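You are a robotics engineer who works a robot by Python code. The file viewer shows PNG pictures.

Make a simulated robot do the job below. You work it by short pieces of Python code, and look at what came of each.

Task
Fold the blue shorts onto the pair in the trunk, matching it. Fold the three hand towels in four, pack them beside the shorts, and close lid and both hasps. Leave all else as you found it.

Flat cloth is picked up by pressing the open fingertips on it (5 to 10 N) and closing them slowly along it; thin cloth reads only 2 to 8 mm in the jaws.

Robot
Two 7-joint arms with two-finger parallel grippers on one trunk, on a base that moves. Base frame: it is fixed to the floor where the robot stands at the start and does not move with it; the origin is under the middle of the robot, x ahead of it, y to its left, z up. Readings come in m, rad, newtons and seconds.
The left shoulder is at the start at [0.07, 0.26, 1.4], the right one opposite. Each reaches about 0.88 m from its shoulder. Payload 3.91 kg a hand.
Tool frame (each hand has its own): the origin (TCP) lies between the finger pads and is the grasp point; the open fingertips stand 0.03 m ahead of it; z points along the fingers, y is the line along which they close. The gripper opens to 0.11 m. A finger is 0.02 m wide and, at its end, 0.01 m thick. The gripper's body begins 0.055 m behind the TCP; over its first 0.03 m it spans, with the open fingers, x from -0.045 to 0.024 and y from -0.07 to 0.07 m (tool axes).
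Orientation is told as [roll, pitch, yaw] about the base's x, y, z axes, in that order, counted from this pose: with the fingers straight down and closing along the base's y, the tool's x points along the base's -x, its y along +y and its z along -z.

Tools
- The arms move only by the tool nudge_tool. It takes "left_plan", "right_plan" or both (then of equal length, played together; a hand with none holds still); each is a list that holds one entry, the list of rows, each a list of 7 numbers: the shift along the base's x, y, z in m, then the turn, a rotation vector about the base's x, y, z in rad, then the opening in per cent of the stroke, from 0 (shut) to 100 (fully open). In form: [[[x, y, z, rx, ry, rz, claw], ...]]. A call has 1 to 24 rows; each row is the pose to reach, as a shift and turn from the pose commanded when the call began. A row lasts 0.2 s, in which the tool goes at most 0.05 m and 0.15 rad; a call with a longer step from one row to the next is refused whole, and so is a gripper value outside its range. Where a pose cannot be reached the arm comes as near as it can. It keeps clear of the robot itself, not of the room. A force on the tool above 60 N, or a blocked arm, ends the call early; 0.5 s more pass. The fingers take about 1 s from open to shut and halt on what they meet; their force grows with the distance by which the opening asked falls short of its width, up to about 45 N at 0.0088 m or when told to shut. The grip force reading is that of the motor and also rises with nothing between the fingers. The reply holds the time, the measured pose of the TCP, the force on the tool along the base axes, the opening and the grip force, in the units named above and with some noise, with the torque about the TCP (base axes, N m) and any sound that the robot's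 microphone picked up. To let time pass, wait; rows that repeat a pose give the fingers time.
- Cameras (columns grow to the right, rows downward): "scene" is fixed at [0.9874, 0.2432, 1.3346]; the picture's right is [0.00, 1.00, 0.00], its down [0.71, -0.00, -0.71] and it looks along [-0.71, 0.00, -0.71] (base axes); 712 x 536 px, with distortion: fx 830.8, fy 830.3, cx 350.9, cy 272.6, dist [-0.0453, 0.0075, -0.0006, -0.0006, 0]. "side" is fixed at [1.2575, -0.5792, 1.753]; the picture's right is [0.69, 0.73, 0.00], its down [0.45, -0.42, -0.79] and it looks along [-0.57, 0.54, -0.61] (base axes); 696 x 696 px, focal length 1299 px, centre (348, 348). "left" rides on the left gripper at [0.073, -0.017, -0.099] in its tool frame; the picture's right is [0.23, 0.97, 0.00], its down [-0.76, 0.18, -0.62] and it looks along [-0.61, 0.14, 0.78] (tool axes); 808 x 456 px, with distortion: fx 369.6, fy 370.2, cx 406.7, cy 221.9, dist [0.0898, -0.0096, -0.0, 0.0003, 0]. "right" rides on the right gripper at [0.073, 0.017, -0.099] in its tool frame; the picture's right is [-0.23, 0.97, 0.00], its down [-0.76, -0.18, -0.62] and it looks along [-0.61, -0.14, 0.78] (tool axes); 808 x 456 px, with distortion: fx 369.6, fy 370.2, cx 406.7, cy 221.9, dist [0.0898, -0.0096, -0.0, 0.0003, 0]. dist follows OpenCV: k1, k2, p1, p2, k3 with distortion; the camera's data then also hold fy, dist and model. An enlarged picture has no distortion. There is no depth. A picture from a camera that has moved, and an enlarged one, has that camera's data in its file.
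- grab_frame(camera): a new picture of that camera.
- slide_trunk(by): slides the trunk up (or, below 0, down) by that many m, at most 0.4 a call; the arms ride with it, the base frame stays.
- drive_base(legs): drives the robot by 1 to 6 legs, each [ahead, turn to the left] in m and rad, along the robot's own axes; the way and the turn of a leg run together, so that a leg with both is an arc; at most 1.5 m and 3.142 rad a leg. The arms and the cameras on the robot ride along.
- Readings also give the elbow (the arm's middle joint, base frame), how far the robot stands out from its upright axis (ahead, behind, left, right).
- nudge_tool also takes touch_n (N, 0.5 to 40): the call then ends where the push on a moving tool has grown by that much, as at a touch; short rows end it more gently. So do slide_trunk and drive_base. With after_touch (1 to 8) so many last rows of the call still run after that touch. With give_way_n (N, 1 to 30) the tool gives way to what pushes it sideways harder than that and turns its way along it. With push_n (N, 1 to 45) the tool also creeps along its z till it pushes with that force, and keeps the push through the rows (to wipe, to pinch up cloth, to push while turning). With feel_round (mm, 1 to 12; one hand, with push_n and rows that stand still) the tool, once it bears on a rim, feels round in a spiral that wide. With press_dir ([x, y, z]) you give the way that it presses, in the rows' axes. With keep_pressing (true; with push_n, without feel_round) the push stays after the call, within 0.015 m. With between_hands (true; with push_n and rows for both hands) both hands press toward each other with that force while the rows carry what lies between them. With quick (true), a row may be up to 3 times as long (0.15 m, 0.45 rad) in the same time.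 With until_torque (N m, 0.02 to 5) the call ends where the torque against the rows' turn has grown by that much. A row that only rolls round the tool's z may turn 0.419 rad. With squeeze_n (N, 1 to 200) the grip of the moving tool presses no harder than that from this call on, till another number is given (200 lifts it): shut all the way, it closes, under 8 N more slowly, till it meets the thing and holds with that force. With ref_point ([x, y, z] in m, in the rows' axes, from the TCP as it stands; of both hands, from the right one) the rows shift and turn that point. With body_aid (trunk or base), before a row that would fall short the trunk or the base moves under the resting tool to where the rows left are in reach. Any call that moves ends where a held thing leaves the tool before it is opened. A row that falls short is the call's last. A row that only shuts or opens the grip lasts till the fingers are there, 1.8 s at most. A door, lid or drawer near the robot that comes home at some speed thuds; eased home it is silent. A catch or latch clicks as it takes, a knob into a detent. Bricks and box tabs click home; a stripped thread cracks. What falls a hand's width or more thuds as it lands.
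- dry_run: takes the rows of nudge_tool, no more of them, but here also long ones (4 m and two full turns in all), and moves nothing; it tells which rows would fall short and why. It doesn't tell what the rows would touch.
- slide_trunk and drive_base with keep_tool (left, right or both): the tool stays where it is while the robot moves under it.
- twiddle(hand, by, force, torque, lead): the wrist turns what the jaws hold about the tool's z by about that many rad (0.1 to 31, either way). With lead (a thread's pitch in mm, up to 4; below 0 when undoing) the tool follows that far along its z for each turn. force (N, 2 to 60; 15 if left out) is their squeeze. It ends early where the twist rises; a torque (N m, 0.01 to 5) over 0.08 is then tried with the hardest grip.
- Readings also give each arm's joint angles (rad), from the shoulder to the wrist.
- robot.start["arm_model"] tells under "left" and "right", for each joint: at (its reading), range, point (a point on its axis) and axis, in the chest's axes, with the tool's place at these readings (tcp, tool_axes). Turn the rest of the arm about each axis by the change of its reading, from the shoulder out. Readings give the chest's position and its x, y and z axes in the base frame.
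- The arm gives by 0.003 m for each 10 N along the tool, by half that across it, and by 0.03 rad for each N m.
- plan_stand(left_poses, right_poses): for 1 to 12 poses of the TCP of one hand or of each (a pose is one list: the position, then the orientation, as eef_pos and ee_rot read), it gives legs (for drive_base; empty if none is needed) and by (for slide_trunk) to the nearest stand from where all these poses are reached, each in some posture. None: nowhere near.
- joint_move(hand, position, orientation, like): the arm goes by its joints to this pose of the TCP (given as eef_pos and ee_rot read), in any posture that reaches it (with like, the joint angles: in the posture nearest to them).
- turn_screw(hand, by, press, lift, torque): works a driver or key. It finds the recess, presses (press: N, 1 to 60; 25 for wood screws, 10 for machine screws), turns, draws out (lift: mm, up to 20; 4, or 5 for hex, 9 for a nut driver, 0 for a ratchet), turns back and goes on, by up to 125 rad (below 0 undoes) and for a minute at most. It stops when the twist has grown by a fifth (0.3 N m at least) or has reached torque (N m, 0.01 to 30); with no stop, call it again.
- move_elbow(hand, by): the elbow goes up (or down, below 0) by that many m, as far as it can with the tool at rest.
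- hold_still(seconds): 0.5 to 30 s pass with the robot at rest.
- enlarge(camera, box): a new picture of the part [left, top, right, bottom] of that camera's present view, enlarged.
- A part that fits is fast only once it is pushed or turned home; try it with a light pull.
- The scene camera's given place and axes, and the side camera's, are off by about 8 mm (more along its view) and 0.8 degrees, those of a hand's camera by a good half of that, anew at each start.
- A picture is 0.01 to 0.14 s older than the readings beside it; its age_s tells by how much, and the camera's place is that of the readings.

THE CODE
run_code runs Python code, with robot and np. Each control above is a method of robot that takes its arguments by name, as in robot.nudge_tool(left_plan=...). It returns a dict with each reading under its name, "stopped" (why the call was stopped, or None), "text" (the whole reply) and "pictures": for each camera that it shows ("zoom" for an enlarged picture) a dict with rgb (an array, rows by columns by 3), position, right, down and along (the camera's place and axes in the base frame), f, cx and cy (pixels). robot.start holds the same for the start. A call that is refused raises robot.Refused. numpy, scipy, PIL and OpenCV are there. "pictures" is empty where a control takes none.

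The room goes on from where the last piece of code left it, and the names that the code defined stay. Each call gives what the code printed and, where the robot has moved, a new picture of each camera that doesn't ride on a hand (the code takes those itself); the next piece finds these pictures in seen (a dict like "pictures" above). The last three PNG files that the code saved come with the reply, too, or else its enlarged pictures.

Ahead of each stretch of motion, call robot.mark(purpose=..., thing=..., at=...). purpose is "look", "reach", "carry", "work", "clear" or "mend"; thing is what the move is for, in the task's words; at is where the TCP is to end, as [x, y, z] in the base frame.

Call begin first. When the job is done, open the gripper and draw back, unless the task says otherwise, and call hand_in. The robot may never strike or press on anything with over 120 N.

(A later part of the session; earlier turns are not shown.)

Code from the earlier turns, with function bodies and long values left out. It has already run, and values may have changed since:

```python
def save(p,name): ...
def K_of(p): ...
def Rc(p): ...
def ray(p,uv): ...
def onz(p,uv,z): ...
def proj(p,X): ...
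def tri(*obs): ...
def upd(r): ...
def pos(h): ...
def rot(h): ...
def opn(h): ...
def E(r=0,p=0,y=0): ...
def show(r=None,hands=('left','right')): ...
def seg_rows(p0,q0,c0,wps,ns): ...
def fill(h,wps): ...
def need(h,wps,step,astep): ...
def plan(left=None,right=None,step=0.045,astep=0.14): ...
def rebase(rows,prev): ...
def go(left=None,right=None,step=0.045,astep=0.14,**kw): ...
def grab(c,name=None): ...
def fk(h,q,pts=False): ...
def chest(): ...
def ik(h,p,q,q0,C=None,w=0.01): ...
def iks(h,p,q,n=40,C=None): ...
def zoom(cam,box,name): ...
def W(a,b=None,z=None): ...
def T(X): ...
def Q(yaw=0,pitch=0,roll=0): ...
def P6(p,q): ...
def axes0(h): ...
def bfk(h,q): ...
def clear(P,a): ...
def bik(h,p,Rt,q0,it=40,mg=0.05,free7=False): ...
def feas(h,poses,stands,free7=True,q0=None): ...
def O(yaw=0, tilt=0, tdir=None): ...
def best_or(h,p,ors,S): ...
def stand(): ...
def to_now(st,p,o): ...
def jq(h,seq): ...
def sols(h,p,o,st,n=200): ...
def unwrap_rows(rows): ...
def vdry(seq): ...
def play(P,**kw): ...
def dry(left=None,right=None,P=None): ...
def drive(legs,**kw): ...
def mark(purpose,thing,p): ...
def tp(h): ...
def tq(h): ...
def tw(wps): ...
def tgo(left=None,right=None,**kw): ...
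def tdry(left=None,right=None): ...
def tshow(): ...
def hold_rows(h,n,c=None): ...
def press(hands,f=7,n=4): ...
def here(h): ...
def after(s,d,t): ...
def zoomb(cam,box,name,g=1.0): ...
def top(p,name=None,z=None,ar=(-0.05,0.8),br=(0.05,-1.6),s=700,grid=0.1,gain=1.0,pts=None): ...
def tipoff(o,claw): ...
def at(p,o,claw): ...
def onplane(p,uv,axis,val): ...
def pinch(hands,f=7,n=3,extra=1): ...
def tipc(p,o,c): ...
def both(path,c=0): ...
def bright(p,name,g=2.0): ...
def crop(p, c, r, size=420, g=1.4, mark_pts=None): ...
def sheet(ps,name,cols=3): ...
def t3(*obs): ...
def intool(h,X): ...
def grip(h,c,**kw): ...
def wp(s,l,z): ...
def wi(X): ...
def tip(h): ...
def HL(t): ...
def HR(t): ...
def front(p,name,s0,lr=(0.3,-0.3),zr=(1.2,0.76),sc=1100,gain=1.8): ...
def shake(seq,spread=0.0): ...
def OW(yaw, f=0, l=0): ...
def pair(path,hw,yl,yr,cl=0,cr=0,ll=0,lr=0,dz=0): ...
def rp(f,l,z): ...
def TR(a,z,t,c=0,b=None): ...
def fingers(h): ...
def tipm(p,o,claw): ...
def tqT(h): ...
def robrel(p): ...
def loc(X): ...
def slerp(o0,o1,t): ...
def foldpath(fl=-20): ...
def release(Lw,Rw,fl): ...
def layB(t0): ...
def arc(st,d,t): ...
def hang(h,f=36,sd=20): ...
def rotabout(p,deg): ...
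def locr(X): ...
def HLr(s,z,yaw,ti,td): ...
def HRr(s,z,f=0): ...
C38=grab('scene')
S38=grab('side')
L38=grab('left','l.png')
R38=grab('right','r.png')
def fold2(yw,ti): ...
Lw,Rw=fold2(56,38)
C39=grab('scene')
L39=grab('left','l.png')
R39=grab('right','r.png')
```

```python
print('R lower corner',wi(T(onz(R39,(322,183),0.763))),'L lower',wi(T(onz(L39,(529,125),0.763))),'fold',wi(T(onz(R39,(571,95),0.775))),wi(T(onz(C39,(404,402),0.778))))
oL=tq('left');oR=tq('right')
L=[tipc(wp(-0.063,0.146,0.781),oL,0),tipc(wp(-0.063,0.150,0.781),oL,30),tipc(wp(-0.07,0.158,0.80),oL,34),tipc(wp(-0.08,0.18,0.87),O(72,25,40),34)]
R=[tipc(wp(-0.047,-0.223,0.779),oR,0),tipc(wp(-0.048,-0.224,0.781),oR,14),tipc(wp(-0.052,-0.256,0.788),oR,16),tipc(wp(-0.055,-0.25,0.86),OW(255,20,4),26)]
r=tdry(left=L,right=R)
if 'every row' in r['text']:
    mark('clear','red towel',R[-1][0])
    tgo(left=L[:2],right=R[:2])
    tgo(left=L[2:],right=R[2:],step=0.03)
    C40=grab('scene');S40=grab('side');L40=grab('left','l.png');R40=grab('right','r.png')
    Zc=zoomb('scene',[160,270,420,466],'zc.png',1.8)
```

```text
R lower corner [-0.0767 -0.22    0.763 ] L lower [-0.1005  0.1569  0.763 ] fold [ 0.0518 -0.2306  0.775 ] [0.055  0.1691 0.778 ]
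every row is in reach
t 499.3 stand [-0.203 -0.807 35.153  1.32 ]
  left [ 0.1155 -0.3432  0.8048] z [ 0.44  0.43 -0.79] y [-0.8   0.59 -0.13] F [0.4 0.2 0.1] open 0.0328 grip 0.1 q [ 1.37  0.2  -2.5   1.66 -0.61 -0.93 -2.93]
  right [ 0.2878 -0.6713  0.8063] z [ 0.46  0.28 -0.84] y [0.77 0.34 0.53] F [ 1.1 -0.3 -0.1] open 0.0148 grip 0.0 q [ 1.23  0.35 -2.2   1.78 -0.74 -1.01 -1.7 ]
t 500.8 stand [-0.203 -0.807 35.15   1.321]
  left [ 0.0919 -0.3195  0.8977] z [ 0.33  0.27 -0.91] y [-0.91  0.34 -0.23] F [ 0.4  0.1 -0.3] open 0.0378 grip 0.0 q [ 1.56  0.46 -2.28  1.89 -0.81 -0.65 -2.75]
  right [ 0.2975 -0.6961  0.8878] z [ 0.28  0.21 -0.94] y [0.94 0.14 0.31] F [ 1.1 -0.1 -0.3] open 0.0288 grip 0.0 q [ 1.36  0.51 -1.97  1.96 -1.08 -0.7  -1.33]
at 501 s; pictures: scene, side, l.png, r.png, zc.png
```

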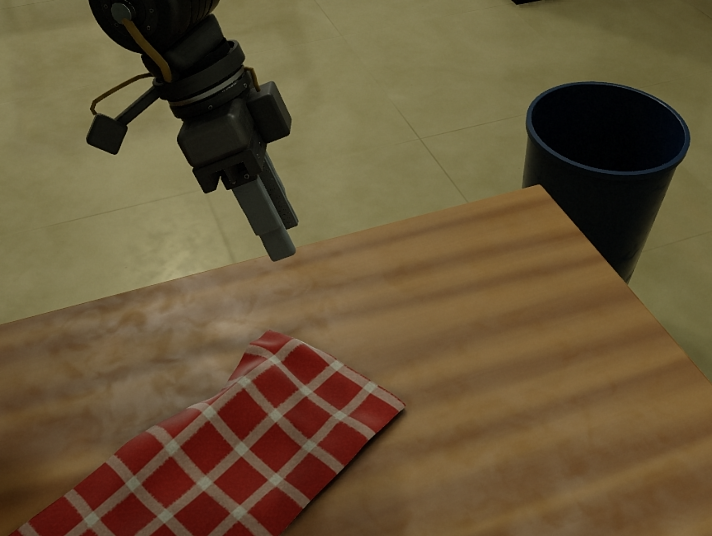

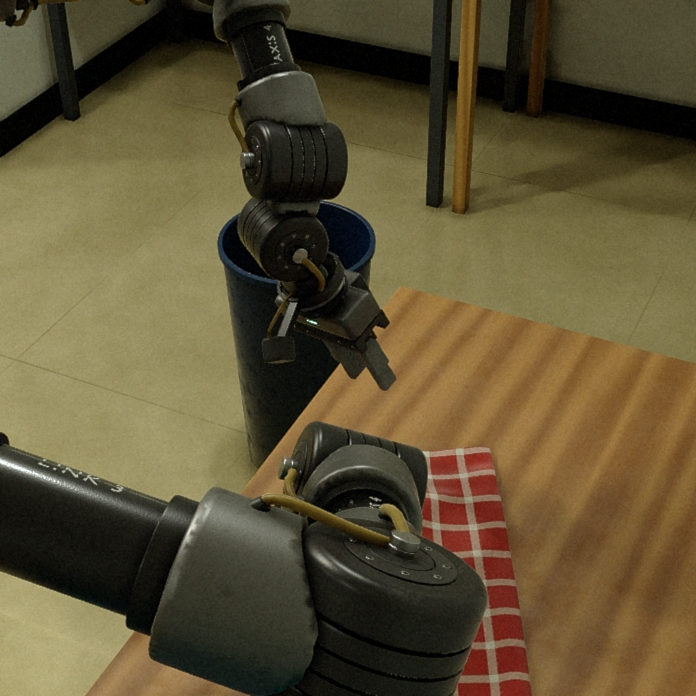

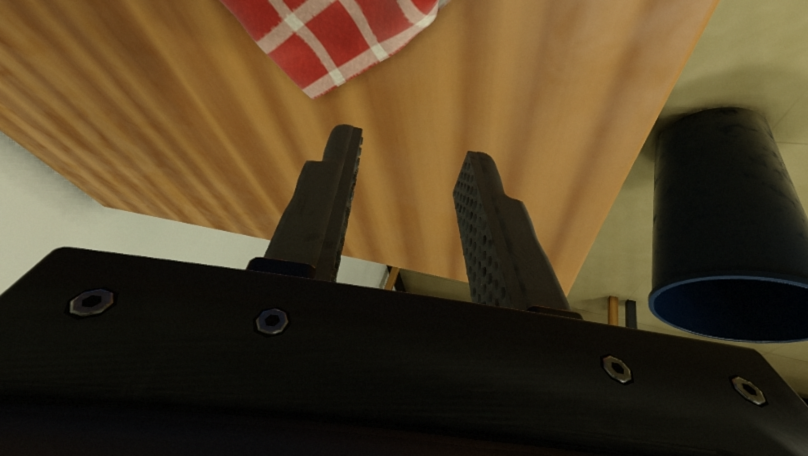

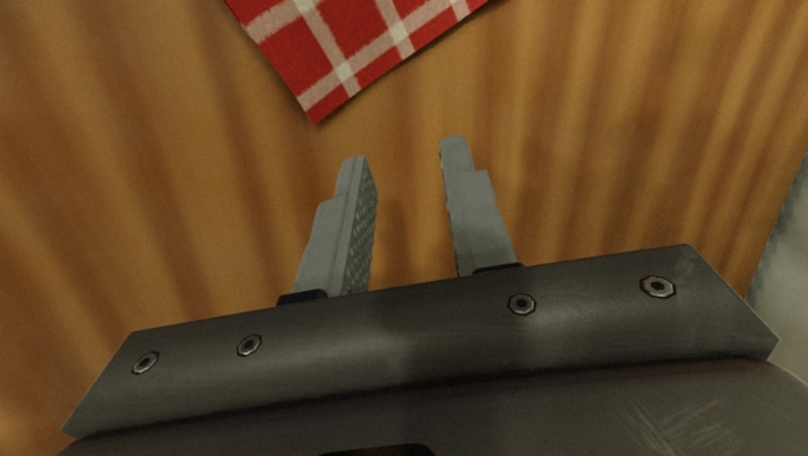

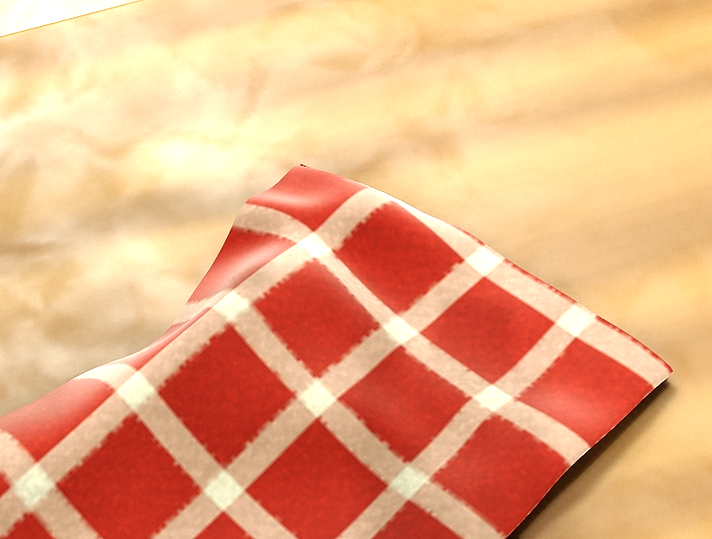

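```python
print('RN',wi(T(onz(R40,(314,126),0.766))),'LF',wi(T(onz(L40,(312,98),0.775))))
cs,cl=-0.008,-0.028
Rw=[tipc(wp(-0.03,-0.13,0.87),OW(215,12,0),42),tipc(wp(cs,cl,0.815),OW(180,4,0),56)]
Lw=[(np.array([0.02,-0.33,1.0]),O(105,35,-20),40),(np.array([-0.055,-0.373,1.07]),O(135,82,-45),50)]
r=tdry(left=Lw+[Lw[-1]],right=Rw+[tipc(wp(cs,cl,0.757),OW(180,4,0),56)])
if 'every row' in r['text']:
    mark('reach','red towel',Rw[-1][0])
    tgo(left=Lw,right=Rw)
    R41=grab('right','r.png');L41=grab('left','l.png')
    top(R41,'t.png',z=0.766,ar=(0.1,0.4),br=(-0.24,-0.70),s=1700,grid=0.05,gain=1.5,pts=fingers('right'))
```

```text
RN [-0.0816 -0.2344  0.766 ] LF [0.0394 0.1776 0.775 ]
every row is in reach
t 504.6 stand [-0.203 -0.807 35.158  1.321]
  left [-0.0556 -0.3718  1.0702] z [ 0.7  -0.71 -0.14] y [-0.71 -0.7   0.  ] F [0.8 0.3 0.2] open 0.0558 grip 0.1 q [ 1.32  1.39 -2.11  2.09  0.14  0.67 -2.23]
  right [ 0.252  -0.4698  0.8456] z [ 0.06  0.03 -1.  ] y [ 0.43 -0.9   0.  ] F [ 0.2 -0.2 -0.6] open 0.0619 grip 0.0 q [ 1.24 -0.21 -1.82  0.72 -1.18 -0.14 -0.45]
at 505 s; pictures: scene, side, r.png, l.png, t.png
```

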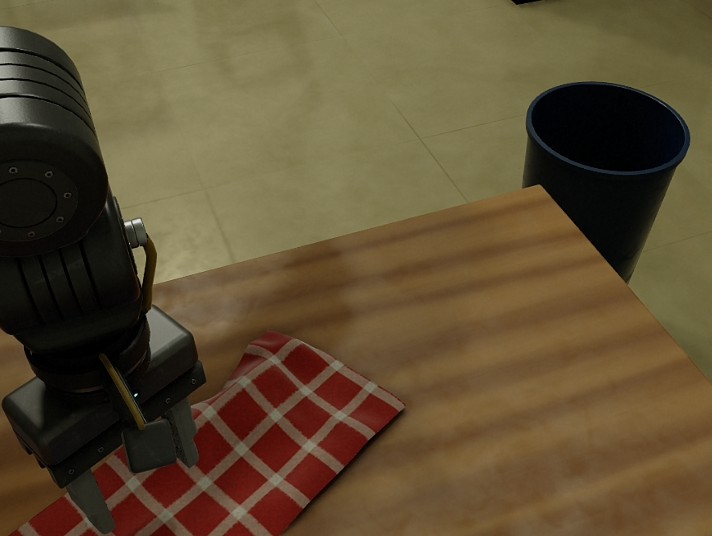

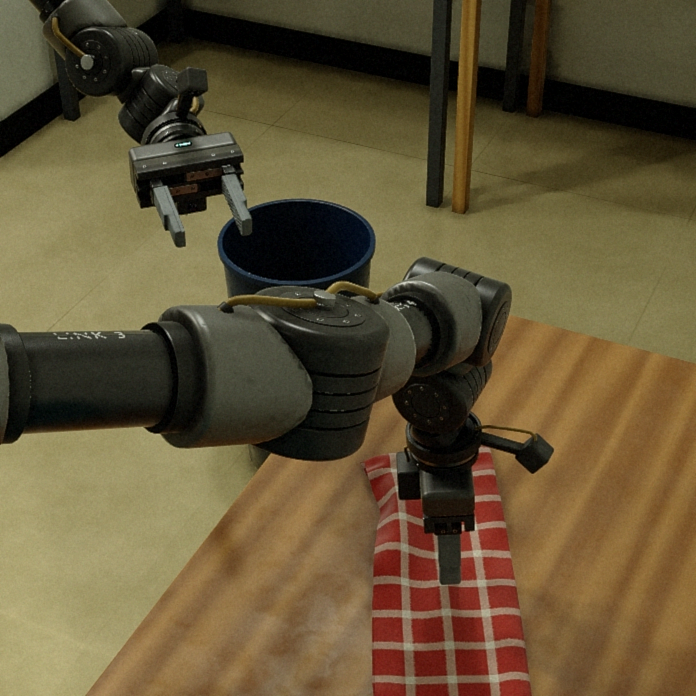

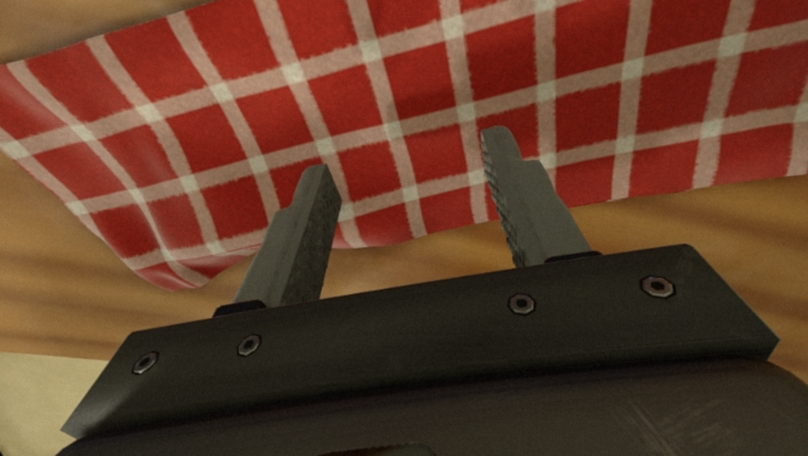

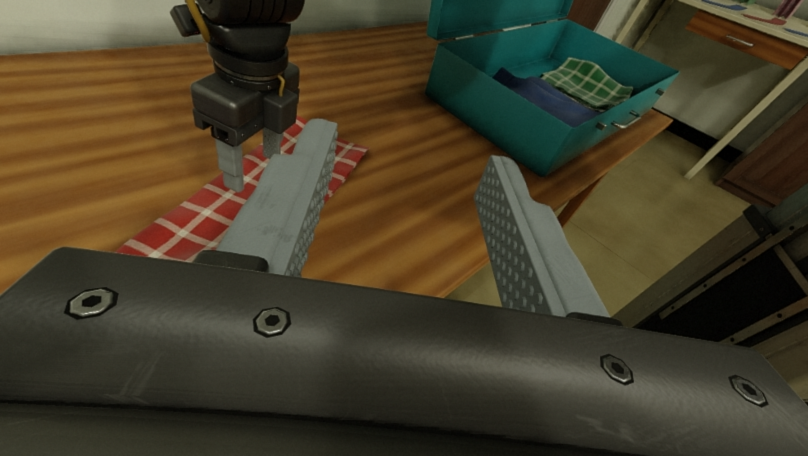

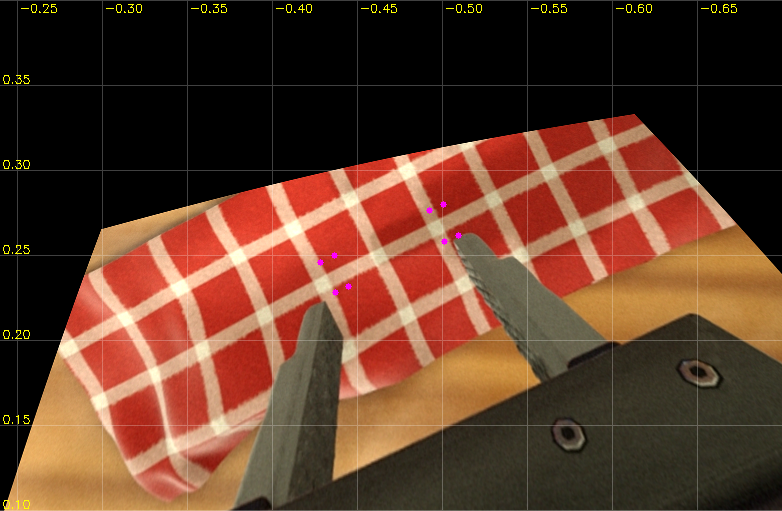

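```python
o=OW(181.5,4,0)
mark('work','red towel',wp(cs,cl,0.794))
tgo(right=[tipc(wp(cs,cl,0.776),o,56),tipc(wp(cs,cl,0.7645),o,56)],step=0.03)
r=press(['right'],7,3)
r=play({'right':[[0,0,0,0,0,0,c] for c in (42,28,16)]},push_n=7,press_dir=[0,0,-1]);tshow()
r=grip('right',0)
R42=grab('right','r0.png')
if opn('right')>0.002:
    p0=tip('right');o2=OW(181.5,2,0)
    mark('carry','red towel',p0+[0,0,0.3])
    tgo(right=[tipc(p0+[0,0,0.03],o,0),tipc(p0+[0,0,0.17],o,0),tipc(p0+[0,0,0.22],o2,0),tipc(p0+[0,0,0.28],o2,0)],step=0.036)
    R43=grab('right','r.png');L43=grab('left','l.png')
```

```text
t 505.7 stand [-0.203 -0.807 35.158  1.321]
  left [-0.0549 -0.372   1.0699] z [ 0.7  -0.7  -0.14] y [-0.71 -0.7  -0.  ] F [ 0.8  0.3 -0.1] open 0.0558 grip 0.0 q [ 1.33  1.39 -2.11  2.09  0.13  0.66 -2.23]
  right [ 0.2525 -0.4694  0.7936] z [ 0.07  0.03 -1.  ] y [ 0.45 -0.9   0.  ] F [ 0.8 -0.3 -0.1] open 0.0619 grip 0.0 q [ 1.13 -0.32 -1.93  0.4  -1.07 -0.04 -0.61]
clock: 506.8

t 506.8 stand [-0.203 -0.808 35.145  1.321]
  left [-0.0553 -0.3728  1.07  ] z [ 0.7  -0.7  -0.14] y [-0.71 -0.7  -0.  ] F [ 0.4  0.4 -0.1] open 0.0558 grip 0.1 q [ 1.32  1.39 -2.11  2.09  0.13  0.66 -2.23]
  right [ 0.2533 -0.4689  0.7923] z [ 0.07  0.03 -1.  ] y [ 0.45 -0.89  0.  ] F [ 0.4 -3.1  9.5] open 0.0619 grip 0.1 q [ 1.12 -0.36 -1.96  0.32 -1.06  0.01 -0.64]
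t 509.2 stand [-0.204 -0.807 35.158  1.321]
  left [-0.0557 -0.3725  1.0701] z [ 0.7  -0.7  -0.14] y [-0.71 -0.7  -0.  ] F [0.9 0.3 0. ] open 0.0558 grip 0.1 q [ 1.33  1.39 -2.11  2.09  0.13  0.66 -2.23]
  right [ 0.253  -0.468   0.7924] z [ 0.06  0.03 -1.  ] y [ 0.45 -0.89 -0.  ] F [ 0.4 -0.4  8.1] open 0.0169 grip 0.1 q [ 1.12 -0.36 -1.96  0.31 -1.06  0.01 -0.64]
t 510.2 stand [-0.204 -0.807 35.158  1.321]
  left [-0.0557 -0.3725  1.0702] z [ 0.7  -0.7  -0.14] y [-0.71 -0.7  -0.  ] F [0.8 0.3 0.1] open 0.0558 grip 0.1 q [ 1.33  1.39 -2.11  2.09  0.13  0.66 -2.23]
  right [ 0.253  -0.4679  0.7925] z [ 0.07  0.03 -1.  ] y [ 0.45 -0.89  0.  ] F [0.2 0.  7.5] open 0.0036 grip 45.2 q [ 1.12 -0.36 -1.96  0.32 -1.06  0.   -0.64]
t 512.4 stand [-0.203 -0.807 35.158  1.32 ]
  left [-0.0554 -0.3721  1.07  ] z [ 0.7  -0.7  -0.14] y [-0.71 -0.7  -0.  ] F [0.1 0.5 0.3] open 0.0558 grip 0.1 q [ 1.36  1.38 -2.14  2.1   0.14  0.66 -2.23]
  right [ 0.2535 -0.469   1.0701] z [ 0.04  0.02 -1.  ] y [ 0.44 -0.9  -0.  ] F [ 1.  -0.3 -1. ] open 0.0036 grip 45.0 q [ 1.8  -0.13 -1.96  1.22 -1.24  0.31 -0.06]
at 513 s; pictures: scene, side, r0.png, r.png, l.png
```

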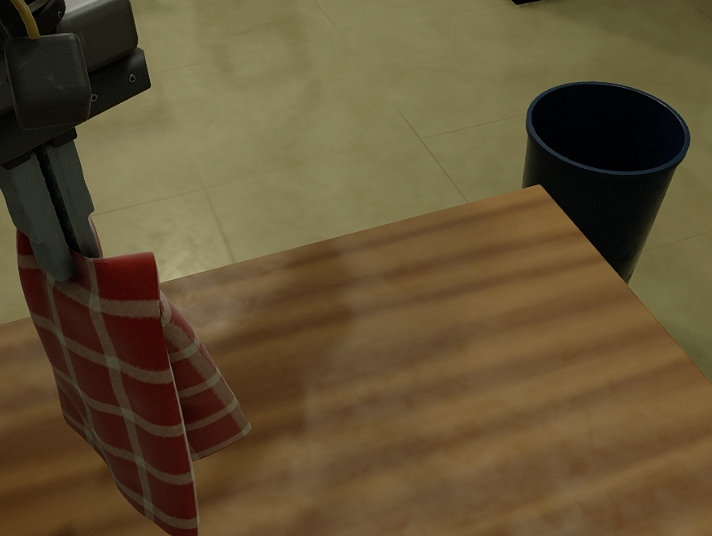

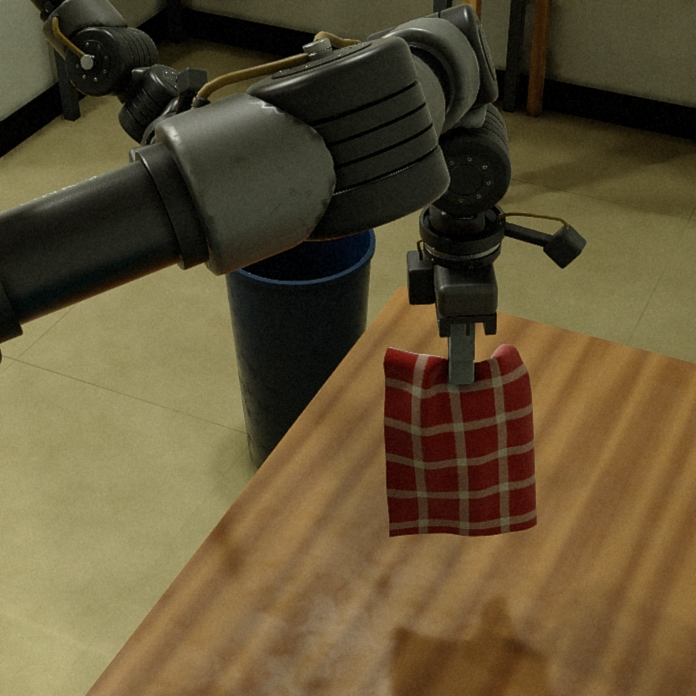

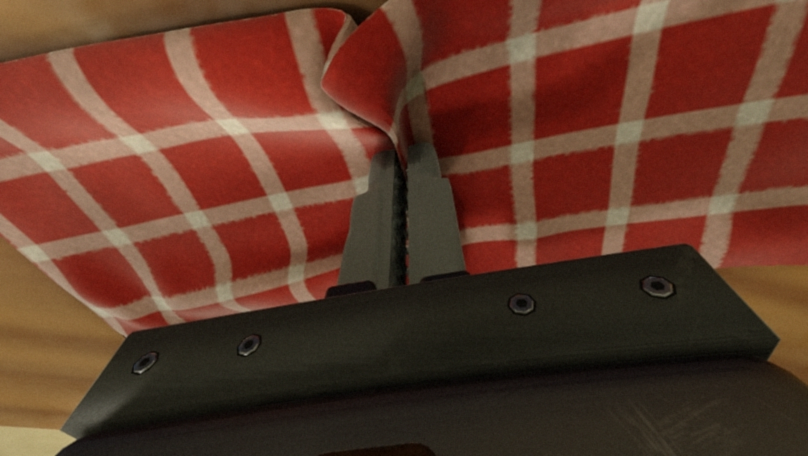

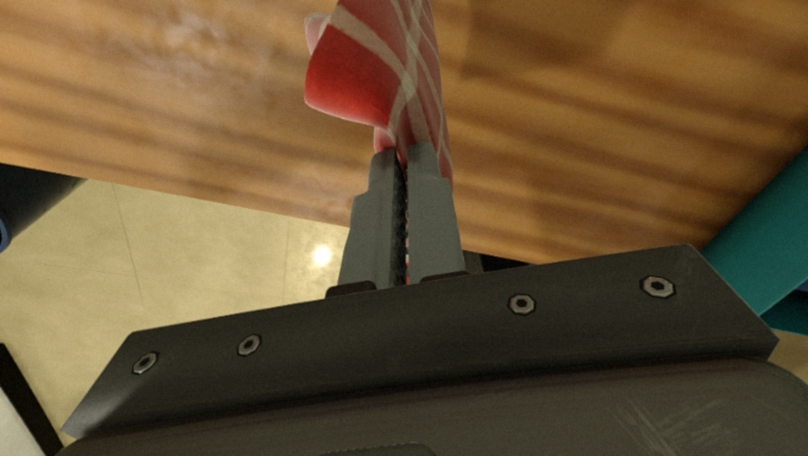

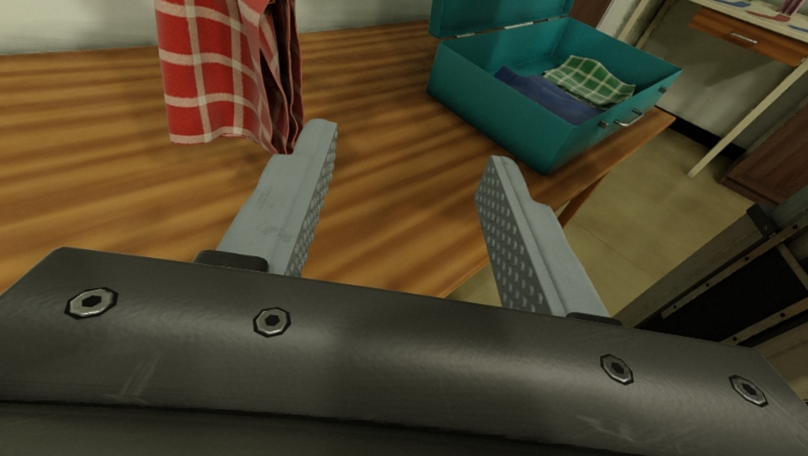

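```python
Zl=zoomb('left',[120,0,400,160],'zl.png',1.5)
Zc=zoomb('scene',[0,236,400,536],'zc.png',1.8)
C43=grab('scene');S43=grab('side');L43=grab('left')
X=t3((C43,(251,430)),(L43,(171,141)));print('left half tube corner',wi(X))
X=t3((C43,(65,420)),(S43,(390,536)));print('right half open corner',wi(X))
X=t3((C43,(199,545)),(S43,(537,524)));print('right half tube corner',wi(X))
print(wi(tip('right')))
```

```text
[ 0.2725 -0.3961  0.8687] [0.0027, 0.0027]
left half tube corner [0.0389 0.0303 0.8687]
[ 0.2101 -0.517   0.8539] [0.0025, 0.0025]
right half open corner [-0.0687 -0.0529  0.8539]
[ 0.3355 -0.4513  0.8611] [0.0003, 0.0003]
right half tube corner [ 0.0727 -0.0464  0.8611]
[-0.0079 -0.0277  1.0401]
at 514 s; pictures: zl.png, zc.png
```

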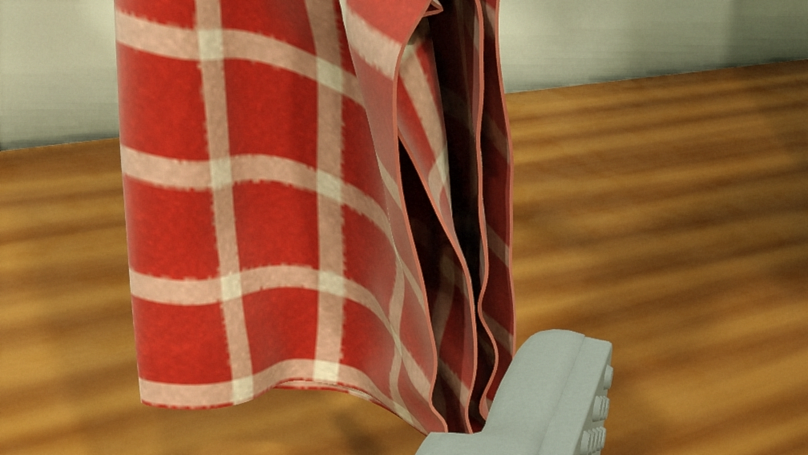

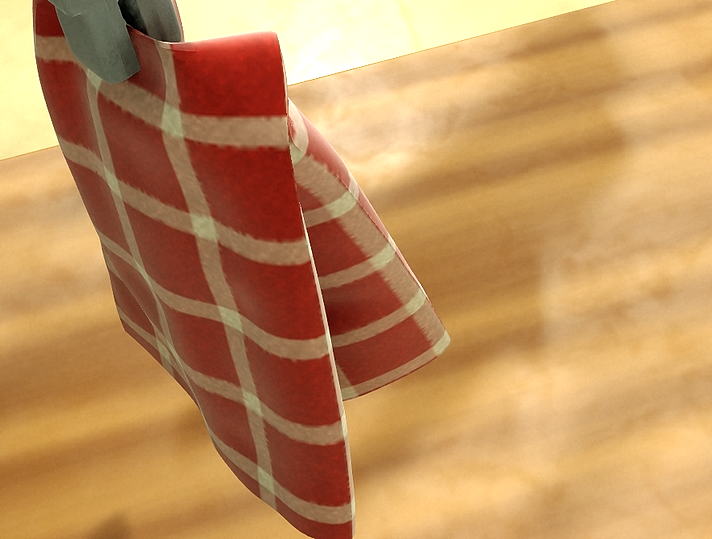

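```python
bT=-1.383
def TR2(a,z,t,c=0): return tipc((a,bT,z),O(90,t,0),c)
mark('carry','red towel',TR2(0.305,1.01,-5)[0])
tgo(right=[tipc(rp(0.50,-0.06,1.115),O(190,0,0),0)],step=0.04)
drive([(0,-10-stand()[2])])
tshow()
A=[tipc((0.28,-1.2,1.10),O(112,2,180),0),TR2(0.30,1.07,-4),TR2(0.305,1.015,-5)]
B=[TR2(0.312,0.969,-5),TR2(0.30,0.949,-4),TR2(0.26,0.927,-2),TR2(0.195,0.886,1),TR2(0.146,0.841,3),TR2(0.121,0.816,3)]
tdry(right=A+B)
L44=grab('left','l.png');R44=grab('right','r.png')
```

```text
t 515.2 stand [-0.203 -0.806 35.158  1.32 ]
  left [-0.0549 -0.3716  1.0696] z [ 0.69 -0.7  -0.14] y [-0.71 -0.7  -0.  ] F [0.3 0.8 0.1] open 0.0558 grip 0.0 q [ 1.36  1.38 -2.14  2.1   0.14  0.66 -2.23]
  right [ 0.2412 -0.5678  1.1442] z [-0. -0. -1.] y [ 0.18 -0.98  0.  ] F [ 0.5 -0.1 -0.7] open 0.0036 grip 45.3 q [ 2.02  0.12 -1.94  1.74 -1.19  0.39  0.46]
drive None [ -0.2026  -0.8063 -11.0161   1.32  ]
t 518.0 stand [ -0.203  -0.806 -11.016   1.32 ]
  left [ 0.2131 -0.6114  1.0694] z [-0.03 -0.99 -0.14] y [-1.    0.03 -0.  ] F [ 0.6  0.3 -0.1] open 0.0558 grip 0.0 q [ 1.36  1.39 -2.14  2.1   0.14  0.66 -2.23]
  right [ 0.2772 -0.961   1.1449] z [ 0.  0. -1.] y [-0.59 -0.81  0.  ] F [ 0.2 -0.7 -0.9] open 0.0036 grip 45.2 q [ 2.02  0.12 -1.94  1.74 -1.19  0.39  0.47]
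every row is in reach
at 519 s; pictures: scene, side, l.png, r.png
```

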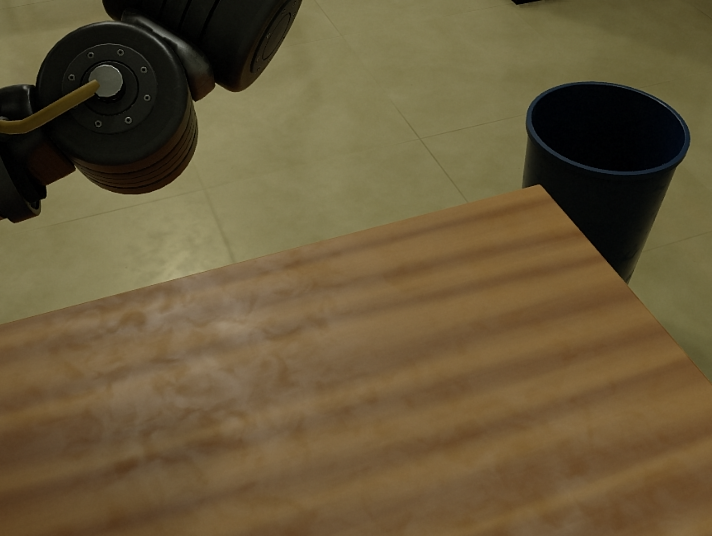

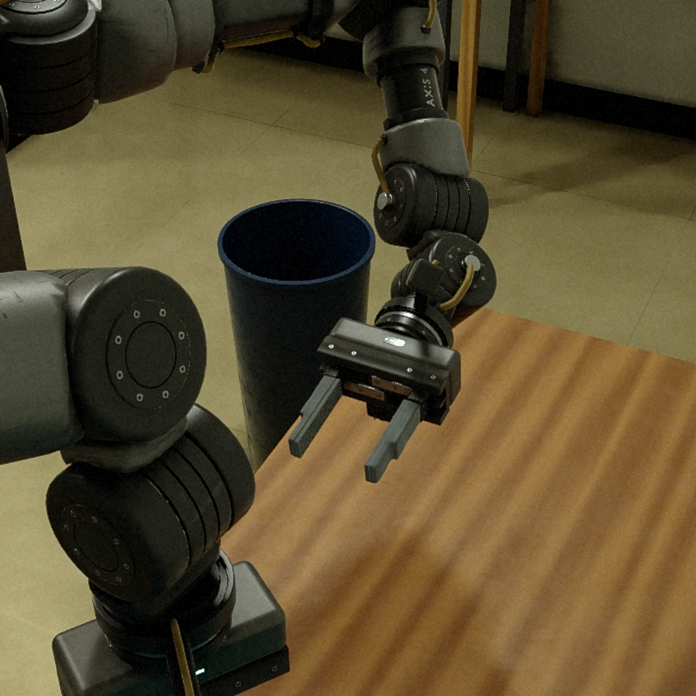

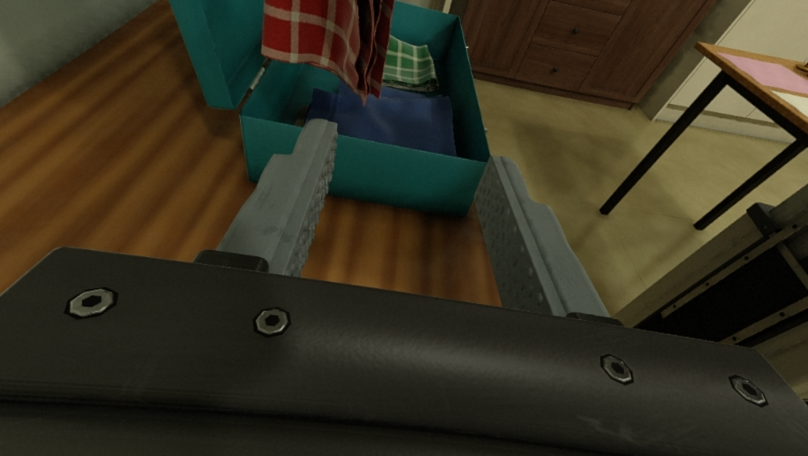

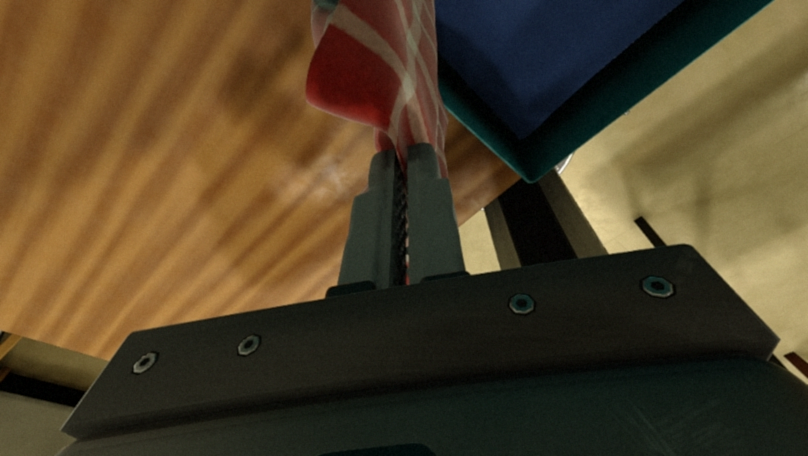

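```python
tgo(right=A,step=0.04,astep=0.12)
L44=grab('left');R44=grab('right','r.png');Zl=zoomb('left',[290,0,510,124],'zl.png',1.6)
```

```text
t 523.1 stand [ -0.202  -0.807 -10.976   1.32 ]
  left [ 0.2136 -0.6121  1.0695] z [-0.02 -0.99 -0.14] y [-1.    0.02 -0.  ] F [ 0.3 -0.2  0.4] open 0.0558 grip 0.0 q [ 1.36  1.39 -2.14  2.1   0.14  0.66 -2.23]
  right [ 0.3085 -1.3837  1.0444] z [-0.09  0.   -1.  ] y [-1.   -0.01  0.09] F [ 0.3 -1.  -0.8] open 0.0036 grip 44.9 q [ 1.79  0.58 -2.32  0.96 -1.24  0.53  0.18]
at 524 s; pictures: scene, side, r.png, zl.png
```

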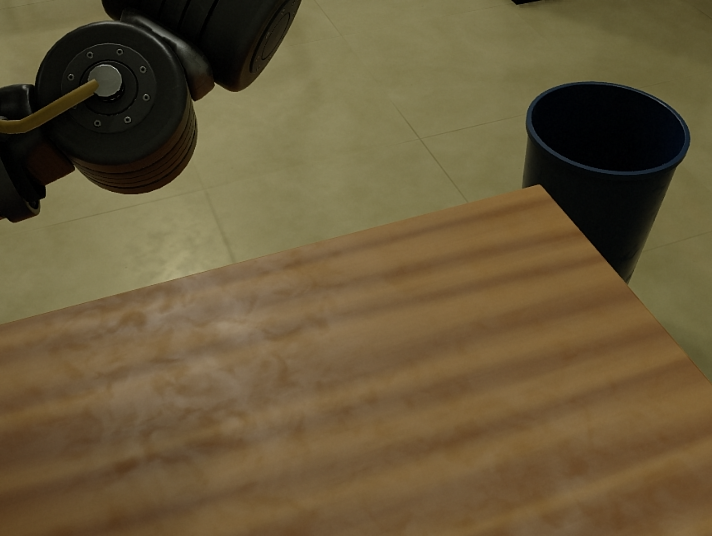

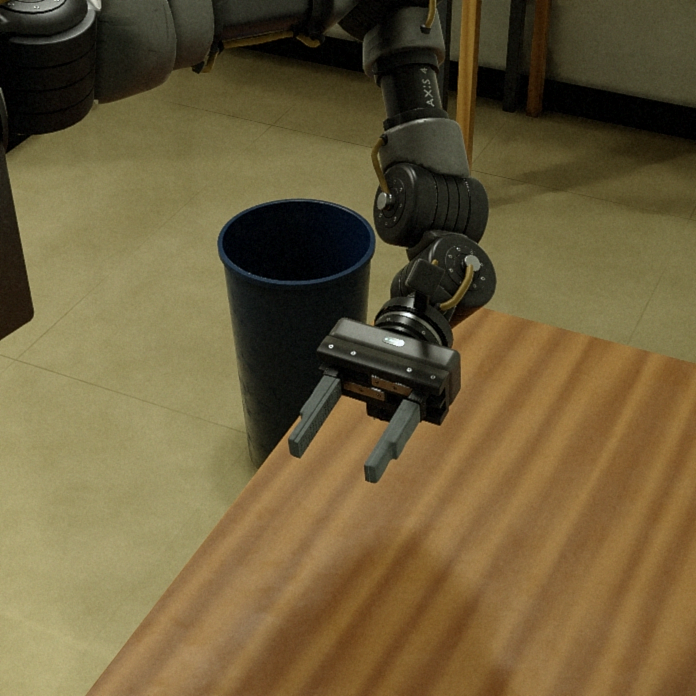

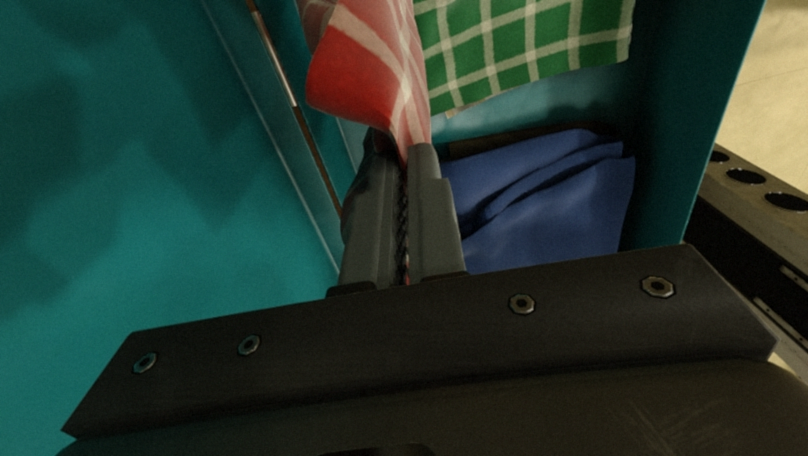

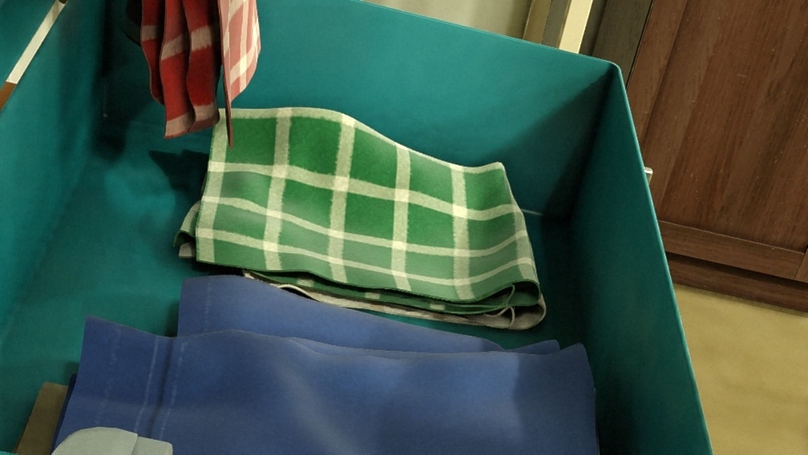

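```python
B=[TR2(0.316,0.973,-4),TR2(0.302,0.953,-3),TR2(0.262,0.932,-1),TR2(0.196,0.892,1),TR2(0.146,0.848,3),TR2(0.119,0.821,4)]
r=tdry(right=B)
if 'every row' in r['text']:
    mark('carry','red towel',B[-1][0])
    tgo(right=B,step=0.028)
    R45=grab('right','r.png');Zl=zoomb('left',[290,0,510,124],'zl.png',1.6)
```

```text
every row is in reach
t 528.9 stand [ -0.202  -0.807 -10.976   1.32 ]
  left [ 0.2132 -0.612   1.0695] z [-0.02 -0.99 -0.14] y [-1.    0.02 -0.  ] F [ 0.5  0.  -0.4] open 0.0558 grip 0.0 q [ 1.36  1.38 -2.14  2.1   0.14  0.66 -2.23]
  right [ 0.1159 -1.3839  0.8509] z [ 0.07 -0.   -1.  ] y [-1.    0.01 -0.07] F [ 0.3 -0.8 -0.8] open 0.0036 grip 45.0 q [ 1.4   1.13 -2.13  1.65 -0.79 -0.15  0.3 ]
at 529 s; pictures: scene, side, r.png, zl.png
```

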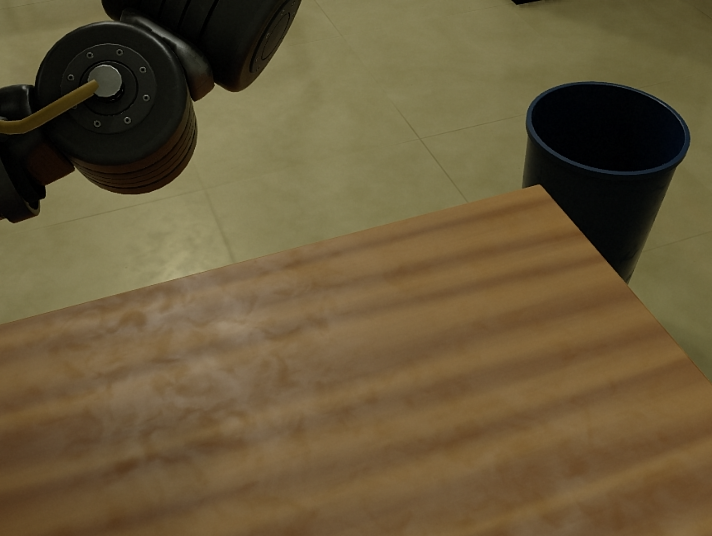

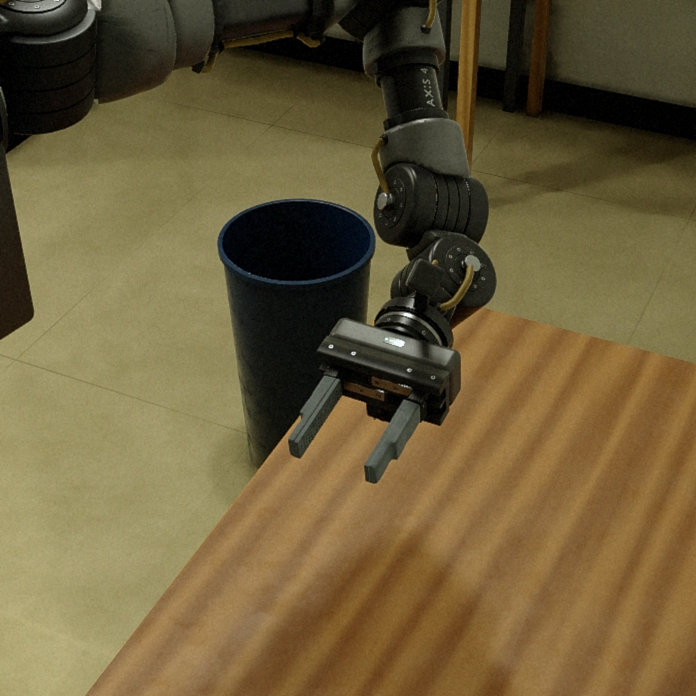

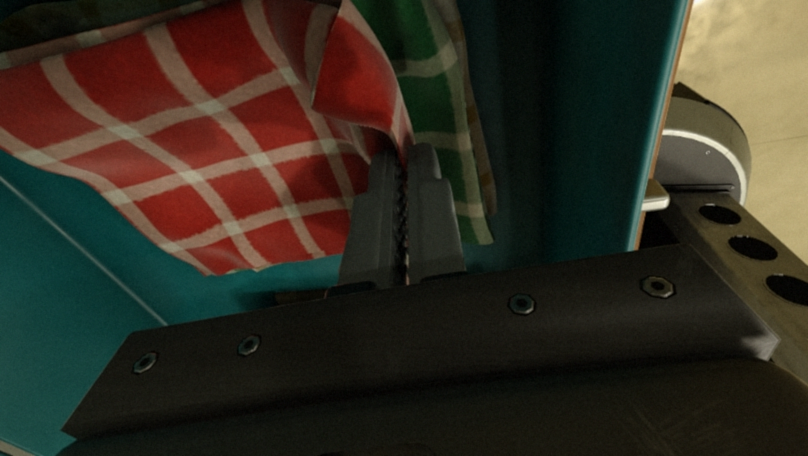

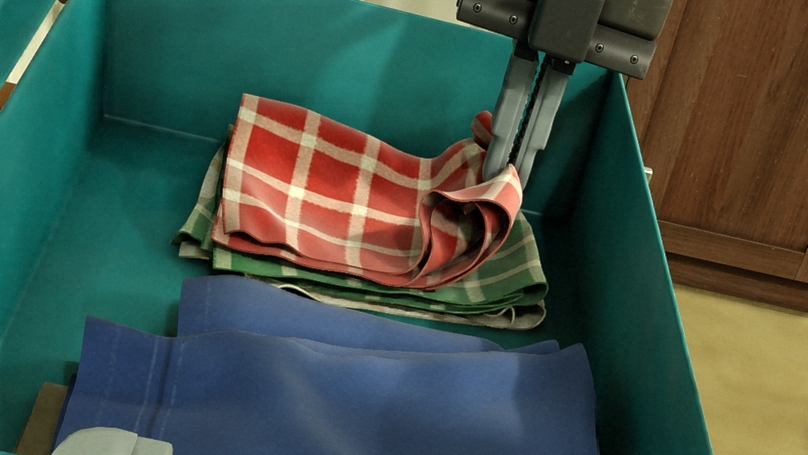

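```python
tshow()
Lz=zoomb('left',[290,0,510,124],'lz.png',1.0)
Rn=grab('right','rn.png')
Ln=grab('left','ln.png')
```

```text
t 528.9 stand [ -0.202  -0.807 -10.976   1.32 ]
  left [ 0.2132 -0.612   1.0695] z [-0.02 -0.99 -0.14] y [-1.    0.02 -0.  ] F [ 0.5  0.  -0.4] open 0.0558 grip 0.0 q [ 1.36  1.38 -2.14  2.1   0.14  0.66 -2.23]
  right [ 0.1159 -1.3839  0.8509] z [ 0.07 -0.   -1.  ] y [-1.    0.01 -0.07] F [ 0.3 -0.8 -0.8] open 0.0036 grip 45.0 q [ 1.4   1.13 -2.13  1.65 -0.79 -0.15  0.3 ]
at 529 s; pictures: lz.png, rn.png, ln.png
```

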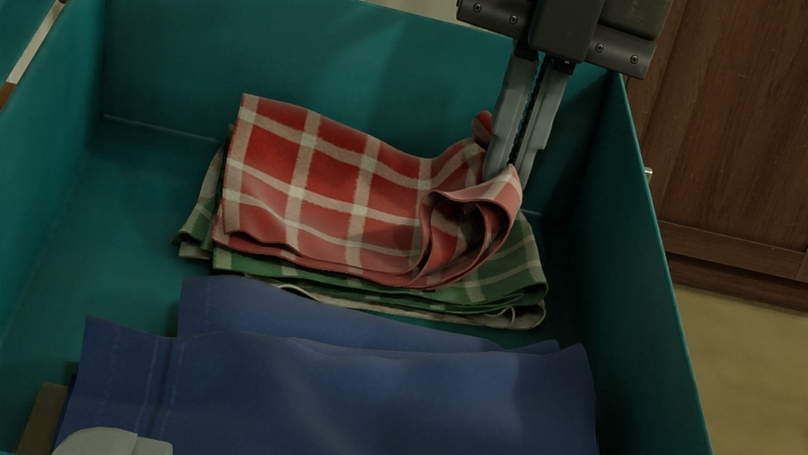

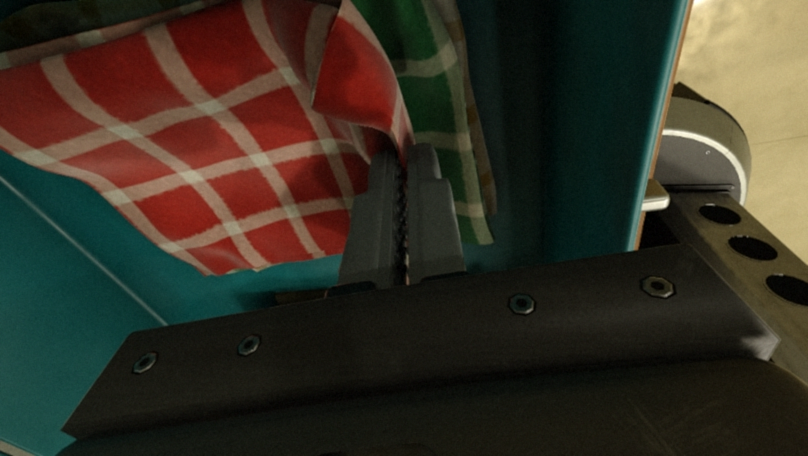

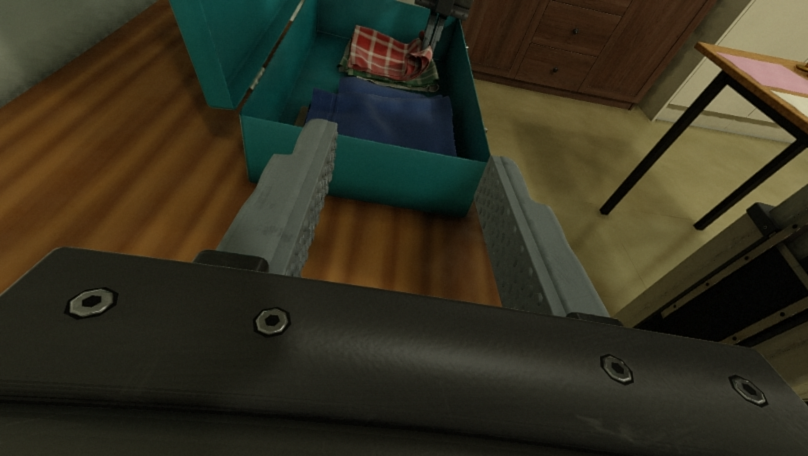

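```python
wps=[TR2(0.114,0.824,11),TR2(0.110,0.820,19)]
r=tdry(right=wps)
if 'every row' in r['text']:
    mark('carry','red towel',wps[-1][0])
    tgo(right=wps,step=0.02,astep=0.07)
    Lz=zoomb('left',[290,0,510,124],'lz.png',1.2)
    Rn=grab('right','rn.png')
```

```text
every row is in reach
t 530.1 stand [ -0.203  -0.808 -10.97    1.32 ]
  left [ 0.2124 -0.6121  1.07  ] z [-0.03 -0.99 -0.14] y [-1.    0.03 -0.  ] F [0.5 0.  0. ] open 0.0558 grip 0.0 q [ 1.36  1.38 -2.14  2.1   0.14  0.66 -2.23]
  right [ 0.0996 -1.3829  0.8489] z [ 0.32 -0.   -0.95] y [-0.95 -0.01 -0.32] F [ 0.4 -0.7 -0.5] open 0.0036 grip 44.9 q [ 1.29  1.3  -2.12  1.79 -0.43 -0.3   0.13]
at 530 s; pictures: scene, side, lz.png, rn.png
```

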